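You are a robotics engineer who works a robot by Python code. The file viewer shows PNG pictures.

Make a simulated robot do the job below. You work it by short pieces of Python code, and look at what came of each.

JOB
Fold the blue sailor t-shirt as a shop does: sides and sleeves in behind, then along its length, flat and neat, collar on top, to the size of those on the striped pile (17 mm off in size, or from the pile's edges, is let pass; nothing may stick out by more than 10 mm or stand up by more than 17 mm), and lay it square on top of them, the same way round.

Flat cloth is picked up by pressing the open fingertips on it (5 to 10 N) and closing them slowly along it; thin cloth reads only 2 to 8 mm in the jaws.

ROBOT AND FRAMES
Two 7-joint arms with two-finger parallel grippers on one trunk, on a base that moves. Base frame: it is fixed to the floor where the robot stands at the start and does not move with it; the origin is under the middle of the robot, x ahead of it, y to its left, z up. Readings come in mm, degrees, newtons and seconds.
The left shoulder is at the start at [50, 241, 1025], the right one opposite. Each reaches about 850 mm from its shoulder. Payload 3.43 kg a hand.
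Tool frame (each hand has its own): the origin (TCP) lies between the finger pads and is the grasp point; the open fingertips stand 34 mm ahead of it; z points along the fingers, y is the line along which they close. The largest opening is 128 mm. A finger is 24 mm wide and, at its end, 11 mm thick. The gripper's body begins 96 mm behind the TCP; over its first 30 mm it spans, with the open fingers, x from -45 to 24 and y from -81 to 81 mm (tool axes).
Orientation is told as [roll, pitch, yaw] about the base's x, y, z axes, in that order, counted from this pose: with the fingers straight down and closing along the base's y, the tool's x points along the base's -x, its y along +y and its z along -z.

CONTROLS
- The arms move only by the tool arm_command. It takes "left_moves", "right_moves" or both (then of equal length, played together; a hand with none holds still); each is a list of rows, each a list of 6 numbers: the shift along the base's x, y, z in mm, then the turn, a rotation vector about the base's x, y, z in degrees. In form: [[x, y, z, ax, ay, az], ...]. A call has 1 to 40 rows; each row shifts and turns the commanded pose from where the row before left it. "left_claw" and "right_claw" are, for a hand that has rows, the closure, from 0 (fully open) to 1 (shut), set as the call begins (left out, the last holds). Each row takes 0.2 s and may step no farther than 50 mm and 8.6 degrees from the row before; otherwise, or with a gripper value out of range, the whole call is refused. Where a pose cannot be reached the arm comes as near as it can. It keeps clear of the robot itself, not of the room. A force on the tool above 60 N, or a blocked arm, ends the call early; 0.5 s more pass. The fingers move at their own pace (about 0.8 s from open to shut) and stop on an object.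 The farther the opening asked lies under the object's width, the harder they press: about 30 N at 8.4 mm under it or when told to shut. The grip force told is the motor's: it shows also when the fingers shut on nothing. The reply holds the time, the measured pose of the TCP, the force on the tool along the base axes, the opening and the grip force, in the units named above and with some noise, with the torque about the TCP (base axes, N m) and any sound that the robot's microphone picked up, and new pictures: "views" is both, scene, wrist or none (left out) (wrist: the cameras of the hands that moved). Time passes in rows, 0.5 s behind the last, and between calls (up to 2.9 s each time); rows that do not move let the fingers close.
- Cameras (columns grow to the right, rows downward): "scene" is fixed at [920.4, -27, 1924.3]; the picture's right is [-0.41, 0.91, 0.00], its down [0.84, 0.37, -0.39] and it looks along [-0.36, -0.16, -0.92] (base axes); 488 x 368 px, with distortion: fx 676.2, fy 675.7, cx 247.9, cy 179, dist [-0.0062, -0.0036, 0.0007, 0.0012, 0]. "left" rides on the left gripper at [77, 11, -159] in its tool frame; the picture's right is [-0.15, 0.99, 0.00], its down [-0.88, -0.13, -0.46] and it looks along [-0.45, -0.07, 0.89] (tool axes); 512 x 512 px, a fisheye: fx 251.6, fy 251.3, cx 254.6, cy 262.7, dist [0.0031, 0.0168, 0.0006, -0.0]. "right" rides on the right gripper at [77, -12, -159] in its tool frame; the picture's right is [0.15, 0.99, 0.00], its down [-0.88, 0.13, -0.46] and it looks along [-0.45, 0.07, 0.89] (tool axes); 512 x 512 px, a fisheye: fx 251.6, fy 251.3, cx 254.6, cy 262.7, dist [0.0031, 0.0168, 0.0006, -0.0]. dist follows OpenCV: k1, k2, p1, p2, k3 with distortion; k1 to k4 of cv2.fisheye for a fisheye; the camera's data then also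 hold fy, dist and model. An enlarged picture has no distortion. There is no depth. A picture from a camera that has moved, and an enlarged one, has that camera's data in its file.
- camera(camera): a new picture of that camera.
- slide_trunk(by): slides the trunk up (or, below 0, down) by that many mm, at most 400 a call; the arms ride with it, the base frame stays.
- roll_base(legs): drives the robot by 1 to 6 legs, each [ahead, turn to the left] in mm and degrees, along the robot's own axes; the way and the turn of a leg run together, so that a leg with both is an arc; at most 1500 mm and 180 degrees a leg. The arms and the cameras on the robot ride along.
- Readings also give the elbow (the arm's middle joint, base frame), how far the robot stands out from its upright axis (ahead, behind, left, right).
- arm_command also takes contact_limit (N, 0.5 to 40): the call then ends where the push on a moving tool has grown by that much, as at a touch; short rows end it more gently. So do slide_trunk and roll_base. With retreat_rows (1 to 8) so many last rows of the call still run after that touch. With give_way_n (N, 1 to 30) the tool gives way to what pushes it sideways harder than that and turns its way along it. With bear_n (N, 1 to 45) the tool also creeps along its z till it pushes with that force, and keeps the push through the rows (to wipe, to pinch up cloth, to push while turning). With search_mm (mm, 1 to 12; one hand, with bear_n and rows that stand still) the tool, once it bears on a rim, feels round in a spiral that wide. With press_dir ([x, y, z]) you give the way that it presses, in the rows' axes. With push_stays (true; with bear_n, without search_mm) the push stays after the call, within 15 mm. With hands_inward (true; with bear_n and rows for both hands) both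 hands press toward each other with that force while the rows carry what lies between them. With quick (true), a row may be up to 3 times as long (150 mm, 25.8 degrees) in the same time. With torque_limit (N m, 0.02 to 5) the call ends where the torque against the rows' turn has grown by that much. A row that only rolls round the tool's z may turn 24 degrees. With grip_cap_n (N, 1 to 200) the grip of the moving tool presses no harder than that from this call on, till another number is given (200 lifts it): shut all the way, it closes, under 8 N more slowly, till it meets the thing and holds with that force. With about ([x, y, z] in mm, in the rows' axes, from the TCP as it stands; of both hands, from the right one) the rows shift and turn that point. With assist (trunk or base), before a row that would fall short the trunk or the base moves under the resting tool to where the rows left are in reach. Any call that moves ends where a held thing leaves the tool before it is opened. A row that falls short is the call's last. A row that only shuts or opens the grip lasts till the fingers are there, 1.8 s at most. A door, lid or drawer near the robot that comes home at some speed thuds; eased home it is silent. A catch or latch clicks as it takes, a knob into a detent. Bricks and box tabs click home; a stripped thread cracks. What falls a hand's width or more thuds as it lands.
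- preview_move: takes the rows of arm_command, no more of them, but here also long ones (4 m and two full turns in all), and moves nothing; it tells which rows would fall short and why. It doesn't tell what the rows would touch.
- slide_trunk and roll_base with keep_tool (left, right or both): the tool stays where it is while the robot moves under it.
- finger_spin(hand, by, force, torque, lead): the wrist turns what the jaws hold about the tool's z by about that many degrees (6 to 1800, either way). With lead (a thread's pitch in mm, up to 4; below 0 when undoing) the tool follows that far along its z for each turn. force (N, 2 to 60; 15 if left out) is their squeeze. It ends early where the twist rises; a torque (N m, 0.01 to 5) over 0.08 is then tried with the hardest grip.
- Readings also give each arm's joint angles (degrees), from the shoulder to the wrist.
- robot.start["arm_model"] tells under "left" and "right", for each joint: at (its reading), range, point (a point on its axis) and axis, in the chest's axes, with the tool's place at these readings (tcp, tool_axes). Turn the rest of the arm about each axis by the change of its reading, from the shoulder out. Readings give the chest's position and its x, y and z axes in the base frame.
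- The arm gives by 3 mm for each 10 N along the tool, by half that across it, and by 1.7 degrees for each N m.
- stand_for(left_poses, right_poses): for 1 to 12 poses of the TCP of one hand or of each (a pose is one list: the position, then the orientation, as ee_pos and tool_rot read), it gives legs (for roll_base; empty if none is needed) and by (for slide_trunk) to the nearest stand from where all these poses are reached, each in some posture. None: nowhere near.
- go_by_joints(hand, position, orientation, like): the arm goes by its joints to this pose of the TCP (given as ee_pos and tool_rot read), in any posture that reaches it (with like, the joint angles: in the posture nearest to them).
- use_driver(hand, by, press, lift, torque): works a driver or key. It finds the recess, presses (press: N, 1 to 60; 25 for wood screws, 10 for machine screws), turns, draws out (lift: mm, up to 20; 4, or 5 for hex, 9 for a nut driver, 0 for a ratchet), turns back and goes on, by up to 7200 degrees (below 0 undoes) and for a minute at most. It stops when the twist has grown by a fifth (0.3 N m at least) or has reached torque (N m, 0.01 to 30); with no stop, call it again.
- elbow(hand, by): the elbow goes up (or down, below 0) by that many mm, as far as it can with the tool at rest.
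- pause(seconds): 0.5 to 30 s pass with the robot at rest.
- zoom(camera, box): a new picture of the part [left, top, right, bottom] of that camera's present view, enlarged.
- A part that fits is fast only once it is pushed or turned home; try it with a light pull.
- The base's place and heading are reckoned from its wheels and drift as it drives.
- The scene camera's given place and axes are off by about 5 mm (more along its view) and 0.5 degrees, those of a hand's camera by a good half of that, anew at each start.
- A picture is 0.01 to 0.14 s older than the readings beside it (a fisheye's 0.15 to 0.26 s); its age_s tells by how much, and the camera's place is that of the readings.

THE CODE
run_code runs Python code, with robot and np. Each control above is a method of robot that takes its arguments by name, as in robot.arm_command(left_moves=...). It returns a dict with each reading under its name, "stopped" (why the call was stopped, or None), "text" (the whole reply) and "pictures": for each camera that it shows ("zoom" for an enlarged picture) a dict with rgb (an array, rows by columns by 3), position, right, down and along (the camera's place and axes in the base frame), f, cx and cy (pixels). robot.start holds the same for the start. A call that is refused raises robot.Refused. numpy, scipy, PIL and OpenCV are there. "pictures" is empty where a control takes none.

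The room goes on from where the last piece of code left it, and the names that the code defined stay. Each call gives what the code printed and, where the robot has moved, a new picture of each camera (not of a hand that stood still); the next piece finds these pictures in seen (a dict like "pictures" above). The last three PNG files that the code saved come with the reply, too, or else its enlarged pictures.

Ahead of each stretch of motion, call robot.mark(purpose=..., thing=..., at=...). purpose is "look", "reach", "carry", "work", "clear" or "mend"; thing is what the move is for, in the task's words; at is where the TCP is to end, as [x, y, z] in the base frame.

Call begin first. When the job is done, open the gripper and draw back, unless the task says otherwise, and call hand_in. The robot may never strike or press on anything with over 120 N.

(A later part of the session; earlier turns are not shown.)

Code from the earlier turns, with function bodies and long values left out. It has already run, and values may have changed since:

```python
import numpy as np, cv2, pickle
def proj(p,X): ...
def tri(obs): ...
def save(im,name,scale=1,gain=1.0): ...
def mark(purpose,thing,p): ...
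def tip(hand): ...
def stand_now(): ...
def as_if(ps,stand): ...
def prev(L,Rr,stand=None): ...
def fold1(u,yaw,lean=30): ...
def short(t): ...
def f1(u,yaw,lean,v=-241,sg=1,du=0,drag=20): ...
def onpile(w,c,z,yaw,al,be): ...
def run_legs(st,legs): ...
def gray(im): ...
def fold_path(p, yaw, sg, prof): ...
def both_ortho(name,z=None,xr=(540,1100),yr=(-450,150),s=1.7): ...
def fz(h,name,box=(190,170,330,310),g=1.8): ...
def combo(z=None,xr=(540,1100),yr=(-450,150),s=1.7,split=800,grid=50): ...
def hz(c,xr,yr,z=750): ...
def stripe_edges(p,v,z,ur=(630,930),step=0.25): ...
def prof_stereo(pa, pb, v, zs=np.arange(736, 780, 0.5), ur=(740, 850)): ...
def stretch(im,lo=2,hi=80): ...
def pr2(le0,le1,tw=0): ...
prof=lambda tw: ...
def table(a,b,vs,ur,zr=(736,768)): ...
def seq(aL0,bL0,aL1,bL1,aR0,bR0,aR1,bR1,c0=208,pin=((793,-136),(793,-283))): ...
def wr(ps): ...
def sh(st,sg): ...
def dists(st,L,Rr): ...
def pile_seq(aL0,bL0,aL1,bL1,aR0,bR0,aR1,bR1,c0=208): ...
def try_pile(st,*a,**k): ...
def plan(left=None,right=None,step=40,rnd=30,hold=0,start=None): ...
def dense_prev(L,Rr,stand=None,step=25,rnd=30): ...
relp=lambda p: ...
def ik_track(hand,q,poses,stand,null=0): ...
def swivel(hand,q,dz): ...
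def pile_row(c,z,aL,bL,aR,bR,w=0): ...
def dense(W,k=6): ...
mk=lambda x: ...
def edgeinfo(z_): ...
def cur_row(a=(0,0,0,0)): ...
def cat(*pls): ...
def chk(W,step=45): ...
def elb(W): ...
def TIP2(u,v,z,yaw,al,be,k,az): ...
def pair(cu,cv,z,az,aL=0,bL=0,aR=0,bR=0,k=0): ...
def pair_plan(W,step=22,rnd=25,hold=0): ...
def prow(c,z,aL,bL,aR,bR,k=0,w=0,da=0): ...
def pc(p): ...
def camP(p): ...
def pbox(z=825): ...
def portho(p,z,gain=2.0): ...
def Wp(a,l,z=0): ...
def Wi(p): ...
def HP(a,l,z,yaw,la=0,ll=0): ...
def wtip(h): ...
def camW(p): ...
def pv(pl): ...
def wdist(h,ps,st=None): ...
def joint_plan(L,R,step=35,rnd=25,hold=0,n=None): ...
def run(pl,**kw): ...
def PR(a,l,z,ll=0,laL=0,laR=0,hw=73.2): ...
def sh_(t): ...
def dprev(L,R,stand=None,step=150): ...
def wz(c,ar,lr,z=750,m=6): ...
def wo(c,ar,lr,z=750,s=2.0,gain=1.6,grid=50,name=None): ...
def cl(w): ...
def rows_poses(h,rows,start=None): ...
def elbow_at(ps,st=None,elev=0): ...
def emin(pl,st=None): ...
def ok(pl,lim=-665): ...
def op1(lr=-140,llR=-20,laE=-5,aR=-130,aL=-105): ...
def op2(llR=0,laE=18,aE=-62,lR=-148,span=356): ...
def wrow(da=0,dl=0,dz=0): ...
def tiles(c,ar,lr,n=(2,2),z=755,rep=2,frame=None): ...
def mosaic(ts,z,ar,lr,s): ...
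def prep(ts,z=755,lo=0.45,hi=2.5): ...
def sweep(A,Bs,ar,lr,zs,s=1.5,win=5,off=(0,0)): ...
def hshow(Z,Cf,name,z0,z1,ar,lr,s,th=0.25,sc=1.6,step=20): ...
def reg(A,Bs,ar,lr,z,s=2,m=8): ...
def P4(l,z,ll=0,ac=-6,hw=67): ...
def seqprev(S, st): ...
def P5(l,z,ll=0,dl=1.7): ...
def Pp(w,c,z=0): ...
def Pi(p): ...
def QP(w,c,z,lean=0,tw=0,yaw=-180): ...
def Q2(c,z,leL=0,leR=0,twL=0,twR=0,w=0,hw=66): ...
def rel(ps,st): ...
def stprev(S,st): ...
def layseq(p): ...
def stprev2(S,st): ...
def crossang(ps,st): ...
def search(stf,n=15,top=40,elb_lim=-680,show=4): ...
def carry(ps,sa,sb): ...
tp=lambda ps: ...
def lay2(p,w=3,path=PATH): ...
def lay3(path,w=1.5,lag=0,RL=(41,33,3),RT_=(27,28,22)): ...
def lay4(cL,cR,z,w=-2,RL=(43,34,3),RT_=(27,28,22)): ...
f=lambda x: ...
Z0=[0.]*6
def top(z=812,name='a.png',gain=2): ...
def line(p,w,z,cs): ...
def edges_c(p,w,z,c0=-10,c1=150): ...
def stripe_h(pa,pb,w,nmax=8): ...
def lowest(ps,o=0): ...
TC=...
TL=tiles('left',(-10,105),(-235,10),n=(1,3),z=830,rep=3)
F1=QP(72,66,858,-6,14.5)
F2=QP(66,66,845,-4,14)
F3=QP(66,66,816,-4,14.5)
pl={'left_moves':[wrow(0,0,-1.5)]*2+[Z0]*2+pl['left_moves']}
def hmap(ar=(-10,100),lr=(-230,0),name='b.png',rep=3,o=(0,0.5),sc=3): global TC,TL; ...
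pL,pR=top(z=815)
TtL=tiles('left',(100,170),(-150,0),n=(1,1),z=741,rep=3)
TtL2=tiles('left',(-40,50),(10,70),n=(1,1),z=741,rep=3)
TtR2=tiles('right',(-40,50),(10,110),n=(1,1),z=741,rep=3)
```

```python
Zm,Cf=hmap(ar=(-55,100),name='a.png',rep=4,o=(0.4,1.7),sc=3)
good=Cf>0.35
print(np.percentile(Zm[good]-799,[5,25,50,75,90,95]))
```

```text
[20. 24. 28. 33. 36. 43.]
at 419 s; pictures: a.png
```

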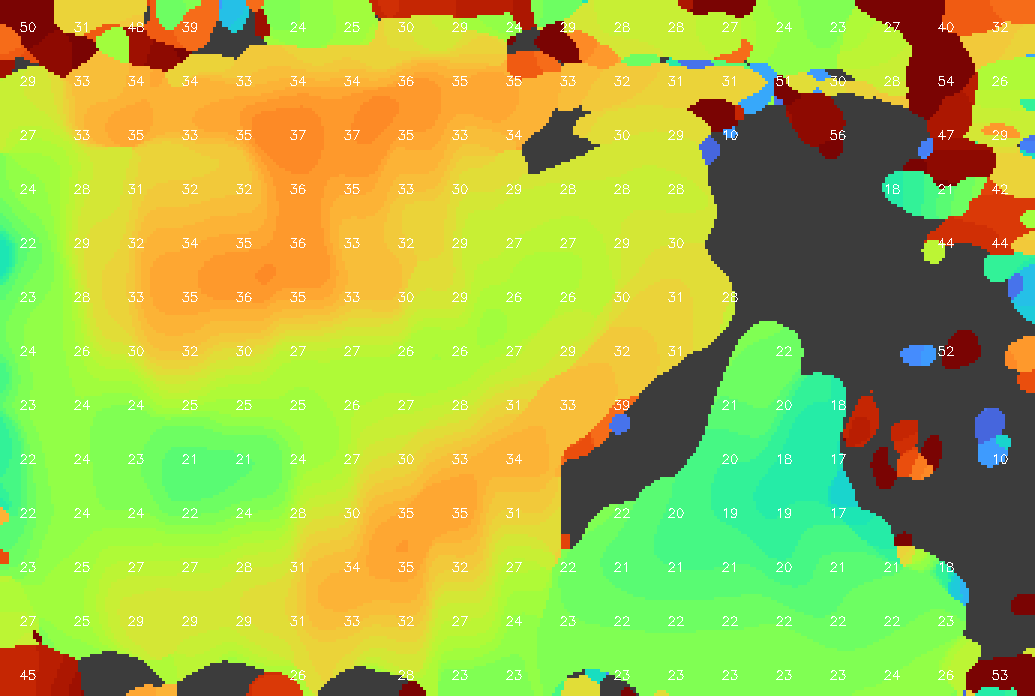

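```python
zr=wz('right',(25,85),(-230,-180),z=825,m=4); save(zr['rgb'],'a.png',1.6,2.4)
zl=wz('left',(25,100),(-235,-170),z=825,m=4); save(zl['rgb'],'b.png',1.6,2.4)
zr2=wz('right',(-100,20),(-240,-130),z=820,m=4); save(zr2['rgb'],'c.png',1.7,2.4)
```

```text
at 419 s; pictures: a.png, b.png, c.png
```

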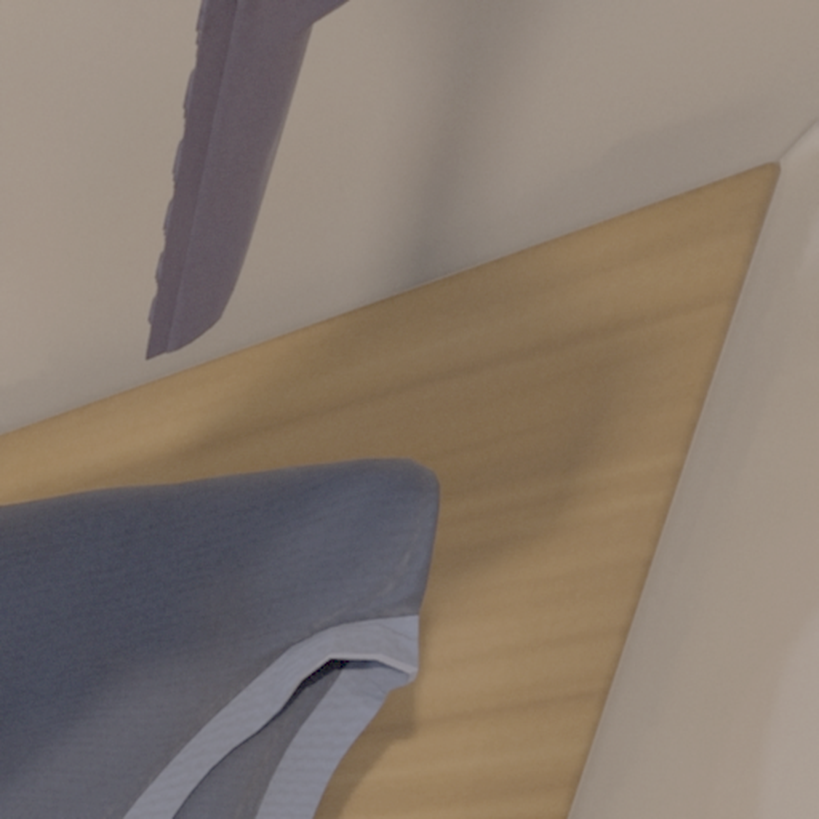

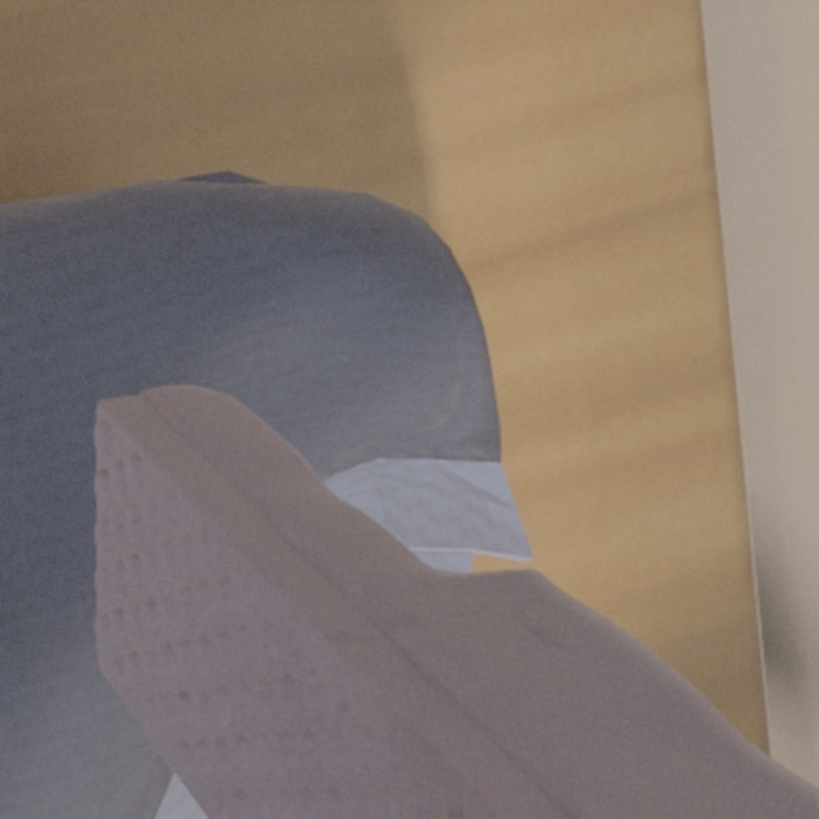

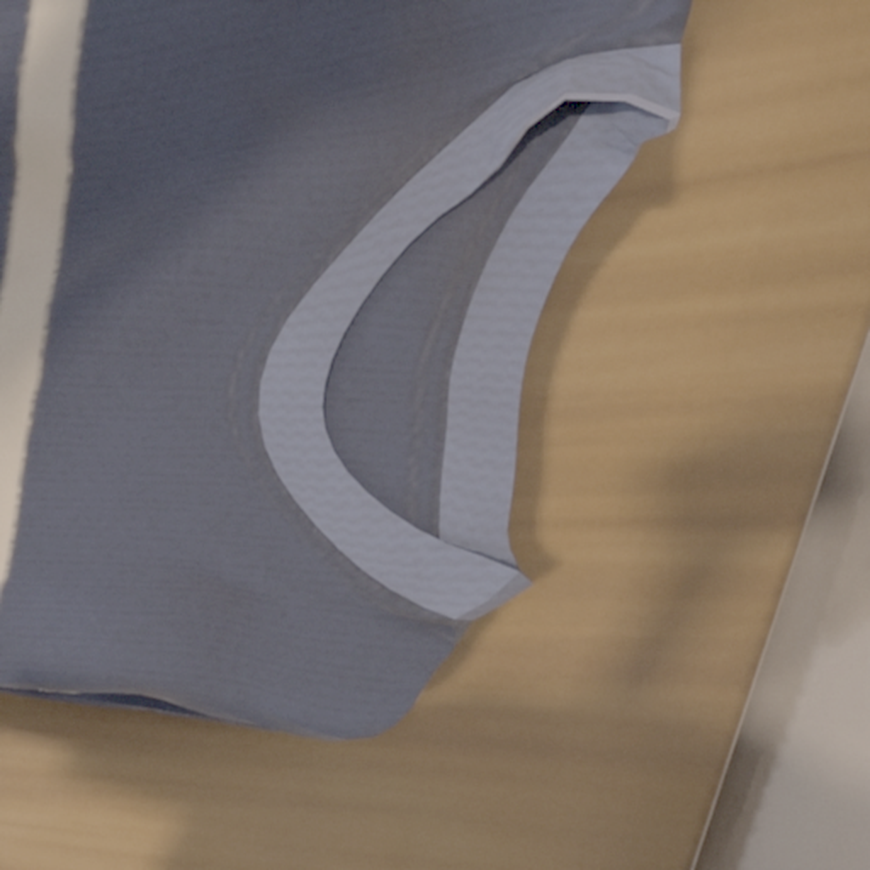

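```python
f=lambda x:np.array(x)/1.6
for nm,a,b in[('far tip',(416,672),(531,558)),('rib/shoulder',(418,616),(500,462)),('rib kink',(378,657),(472,551))]:
    X,e=tri([(zr,f(a)),(zl,f(b))]); print(nm,X.round(1),e)
# outline: near edge + fold from right camera, far edge from left camera
def edge_along(p,fixed,rng,z,axis):
    t=np.arange(*rng,0.25*np.sign(rng[1]-rng[0]))
    P=np.stack([t,np.full_like(t,-fixed),np.full_like(t,z)],-1) if axis=='w' else np.stack([np.full_like(t,fixed),-t,np.full_like(t,z)],-1)
    uv=proj(p,P).astype(np.float32); v=cv2.remap(cv2.GaussianBlur(p['rgb'],(0,0),0.7),uv[None,:,0],uv[None,:,1],cv2.INTER_LINEAR)[0].astype(float)
    s=v[:,2]/(v[:,0]+1); s0=np.median(s[:12]); k=np.argmax(s>s0+0.16); return round(float(t[k]),1)
cs_=[20,40,60,80,100,120,140,160,180,195]
near=[edge_along(pR,c,(-108,-70),815,'w') for c in cs_]; far=[edge_along(pL,c,(112,70),812,'w') for c in cs_]
print('c   ',cs_);print('near',near);print('far ',far);print('wid ',np.round(np.array(far)-near))
print('fold L',[edge_along(pL,w,(-6,30),815,'c') for w in(75,50,25,0,-25,-40)])
print('fold R',[edge_along(pR,w,(-10,30),815,'c') for w in(80,50,25,0,-25,-50,-80)])
print('collar end R',[(w,edge_along(pR,w,(245,190),820,'c')) for w in(80,65,45,20,0,-25,-48,-65,-80)])
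```

```text
far tip [  43.8 -221.3  819.3] [0.8, 0.8]
rib/shoulder [  56.4 -216.9  820.3] [0.8, 0.8]
rib kink [  46.6 -211.6  822.4] [0.6, 0.6]
c    [20, 40, 60, 80, 100, 120, 140, 160, 180, 195]
near [-93.5, -92.2, -91.8, -92.0, -92.0, -91.5, -91.2, -91.5, -90.8, -91.0]
far  [89.2, 94.2, 96.8, 95.8, 96.5, 96.8, 97.0, 95.0, 94.8, 92.0]
wid  [183. 186. 189. 188. 188. 188. 188. 186. 186. 183.]
fold L [1.2, 1.5, 2.8, 5.0, 5.8, 6.8]
fold R [0.5, 2.0, 3.8, 5.8, 7.0, 9.5, 11.2]
collar end R [(80, 214.2), (65, 217.2), (45, 222.0), (20, 213.2), (0, 213.0), (-25, 218.2), (-48, 227.2), (-65, 219.0), (-80, 215.5)]
at 419 s; pictures: none, as the robot has not moved
```

```python
H1=(QP(60,45,950,-8,11),QP(-130,30,930,27,10.5))
H2=(QP(-40,-140,1060,0,10),QP(-195,15,1070,29,1))
SS=[H1,H2]
print([(wdist('left',s[0]),wdist('right',s[1]),elbow_at(s[1]).round()[1]) for s in SS])
pl=joint_plan([s[0] for s in SS],[s[1] for s in SS],step=30,rnd=40,hold=1)
if ok(pl,-676):
    mark('clear','blue sailor t-shirt on the striped pile',H2[0][0])
    r=run(pl,right_claw=0,left_claw=0)
    zr=wz('right',(-110,110),(-240,15),z=790,m=8); save(zr['rgb'],'a.png',1.8,1.8)
    zl=wz('left',(-110,110),(-240,15),z=790,m=8); save(zl['rgb'],'b.png',1.8,1.8)
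```

```text
[(586, 584, np.float64(-659.0)), (497, 593, np.float64(-641.0))]
rows 14 | right hand would fall short: row 11, 12, 13 (row 11: the arm would meet the robot's body; short by 16.0 mm and 1.0 degrees; the last pose is in reach with the trunk moved by 50.0 mm; with assist the robot looks for a place from which the rows are in reach) | right elbow v -665
at 419 s; pictures: scene
```

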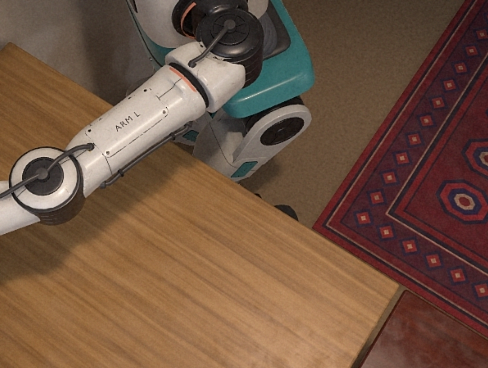

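```python
H2=(QP(-40,-140,1060,0,10),QP(-195,15,1060,29,4))
SS=[H1,H2]
print([(wdist('left',s[0]),wdist('right',s[1]),elbow_at(s[1]).round()[1]) for s in SS])
pl=joint_plan([s[0] for s in SS],[s[1] for s in SS],step=30,rnd=40,hold=1)
if ok(pl,-676):
    mark('clear','blue sailor t-shirt on the striped pile',H2[0][0])
    r=run(pl,right_claw=0,left_claw=0)
    zr=wz('right',(-110,110),(-240,15),z=790,m=8); save(zr['rgb'],'a.png',1.8,1.8)
    zl=wz('left',(-110,110),(-240,15),z=790,m=8); save(zl['rgb'],'b.png',1.8,1.8)
```

```text
[(586, 584, np.float64(-659.0)), (497, 577, np.float64(-667.0))]
rows 14 | every row is in reach | right elbow v -669
l uvz [ 965.9 -266.8 1093.2] rpy [-1.000e-01  1.000e+01  1.751e+02] F [-0.2  1.5  0.5] w 127.8 gf 0.1 elb [ 753.  -57. 1191.] q [112.  58. -85.  78. -91. 110.  46.]
r uvz [ 801.2 -426.5 1089.7] rpy [-29.1   3.7 173.1] F [-1.8 -0.4 -3.5] w 127.8 gf 0.0 elb [ 518. -664. 1201.] q [105. -14. -75.  45. -66.  87.  39.]
base [ 311.8 -362. ] -31.4 chest z 1119.4 out [580.0, 280.0, 550.0, 300.0] t 422.1
tips W [ -40.1  140.6 1059.7] [-194.5  -15.6 1060.1]
at 422 s; pictures: scene, right, left, a.png, b.png
```

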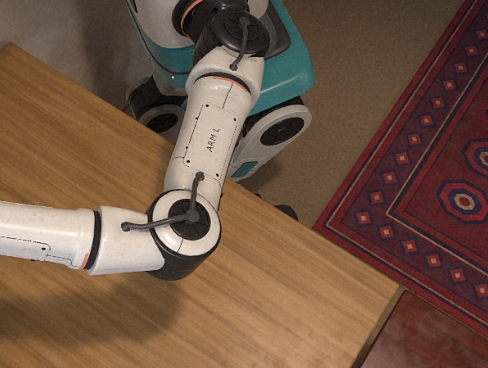

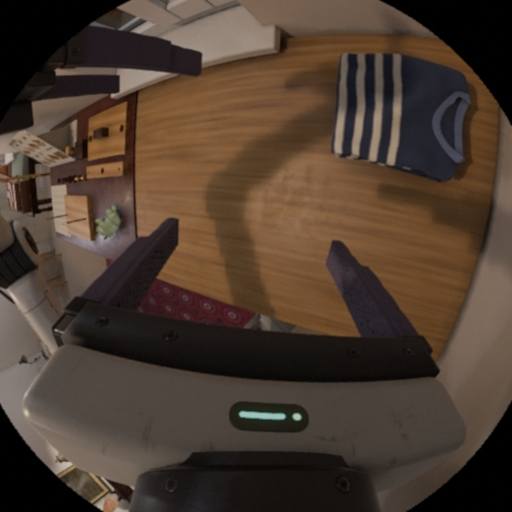

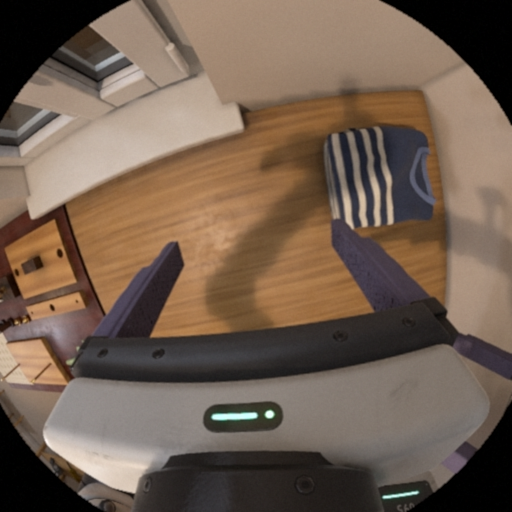

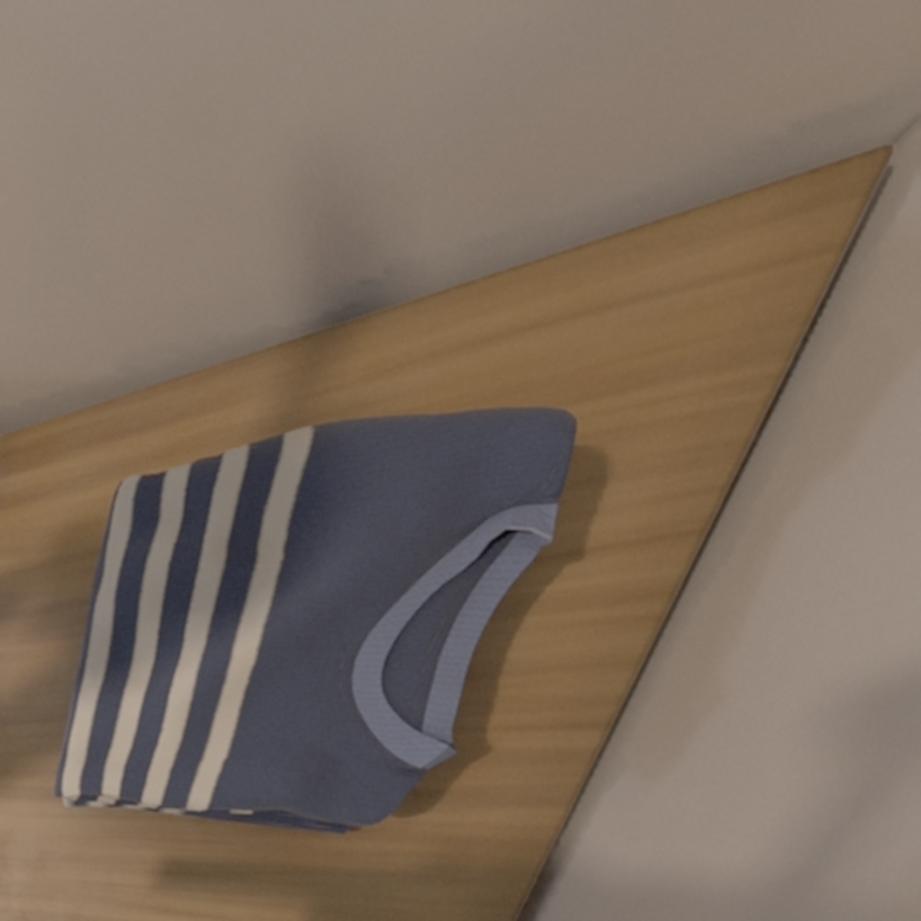

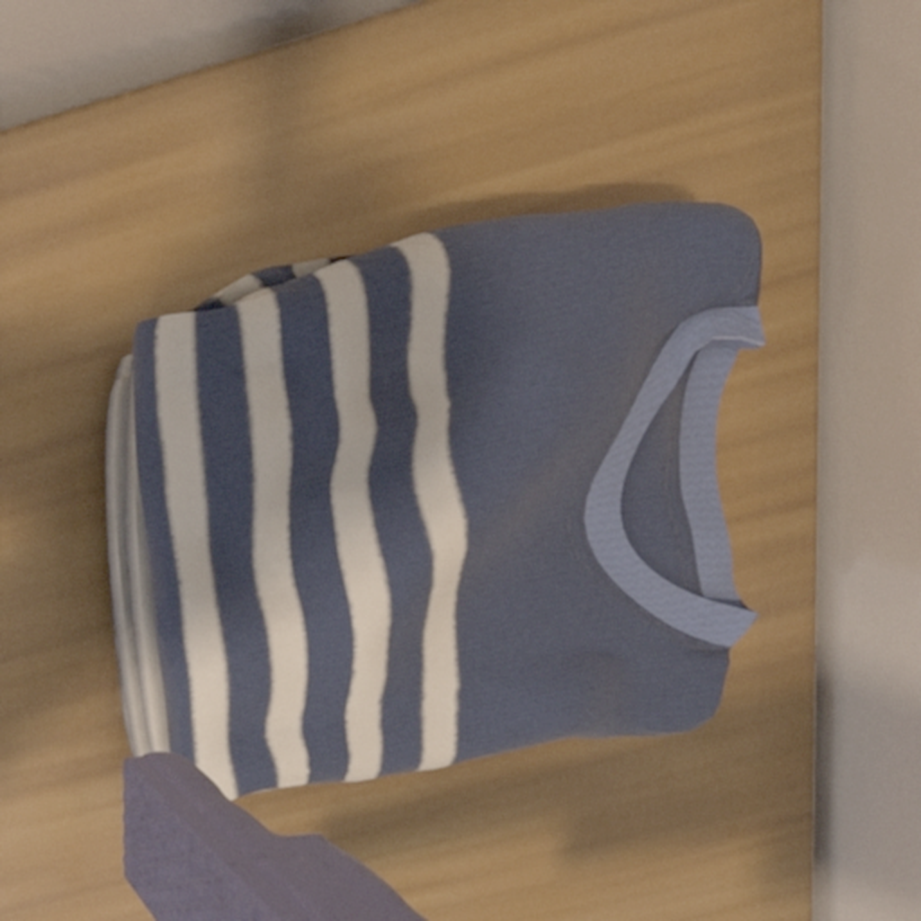

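```python
TC=tiles('right',(-105,110),(-240,10),n=(2,2),z=825,rep=4); prep(TC,825,lo=0.6,hi=3)
TL=tiles('left',(-105,110),(-240,10),n=(2,2),z=825,rep=4); prep(TL,825,lo=0.6,hi=3)
print(TC[0]['position'].round(),TL[0]['position'].round())
for zz in(814,818,822): print(zz,reg(TC,TL,(-50,30),(-205,-160),zz,s=3,m=5))
ar=(-95,98); lr=(-228,0)
Zm,Cf=sweep(TC,TL,ar,lr,np.arange(808,856,1.0),s=1.5,win=5,off=(0,0))
hshow(Zm,Cf,'a.png',799,849,ar,lr,1.5,th=0.3,sc=2.6,step=14)
print(np.percentile(Zm[Cf>0.45]-799,[5,25,50,75,95,99]))
```

```text
[-132. -103. 1238.] [   3.  129. 1263.]
814 (np.float64(-2.666666666666667), np.float64(0.0), 0.4)
818 (np.float64(-1.666666666666667), np.float64(2.0), 0.41)
822 (np.float64(-0.33333333333333304), np.float64(4.0), 0.42)
[13. 20. 23. 28. 32. 51.]
at 422 s; pictures: a.png
```

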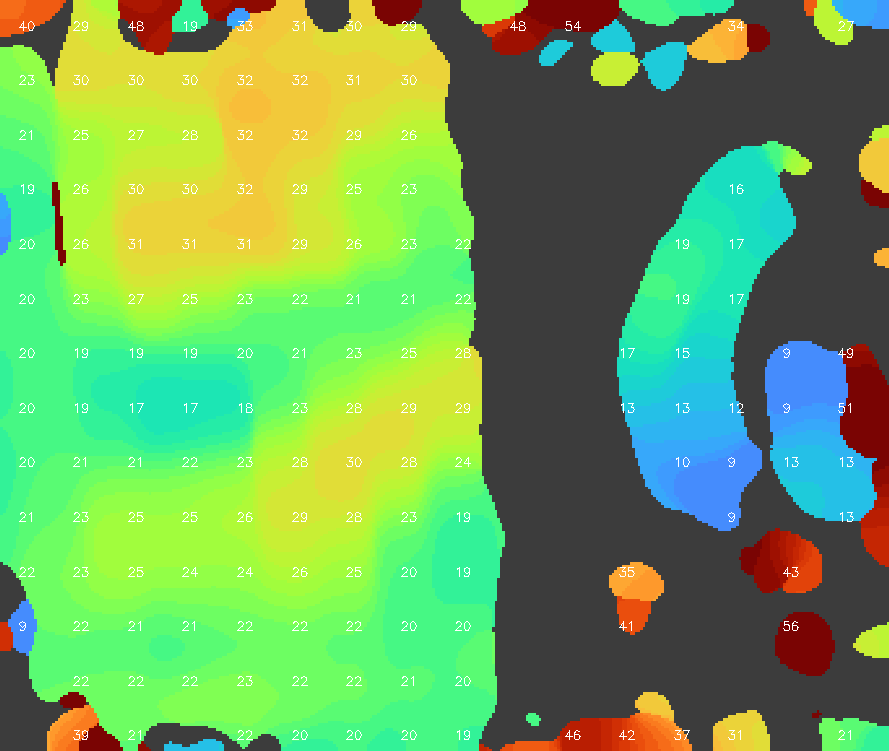

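Request:
hand_in()

```text
Handed in.
```

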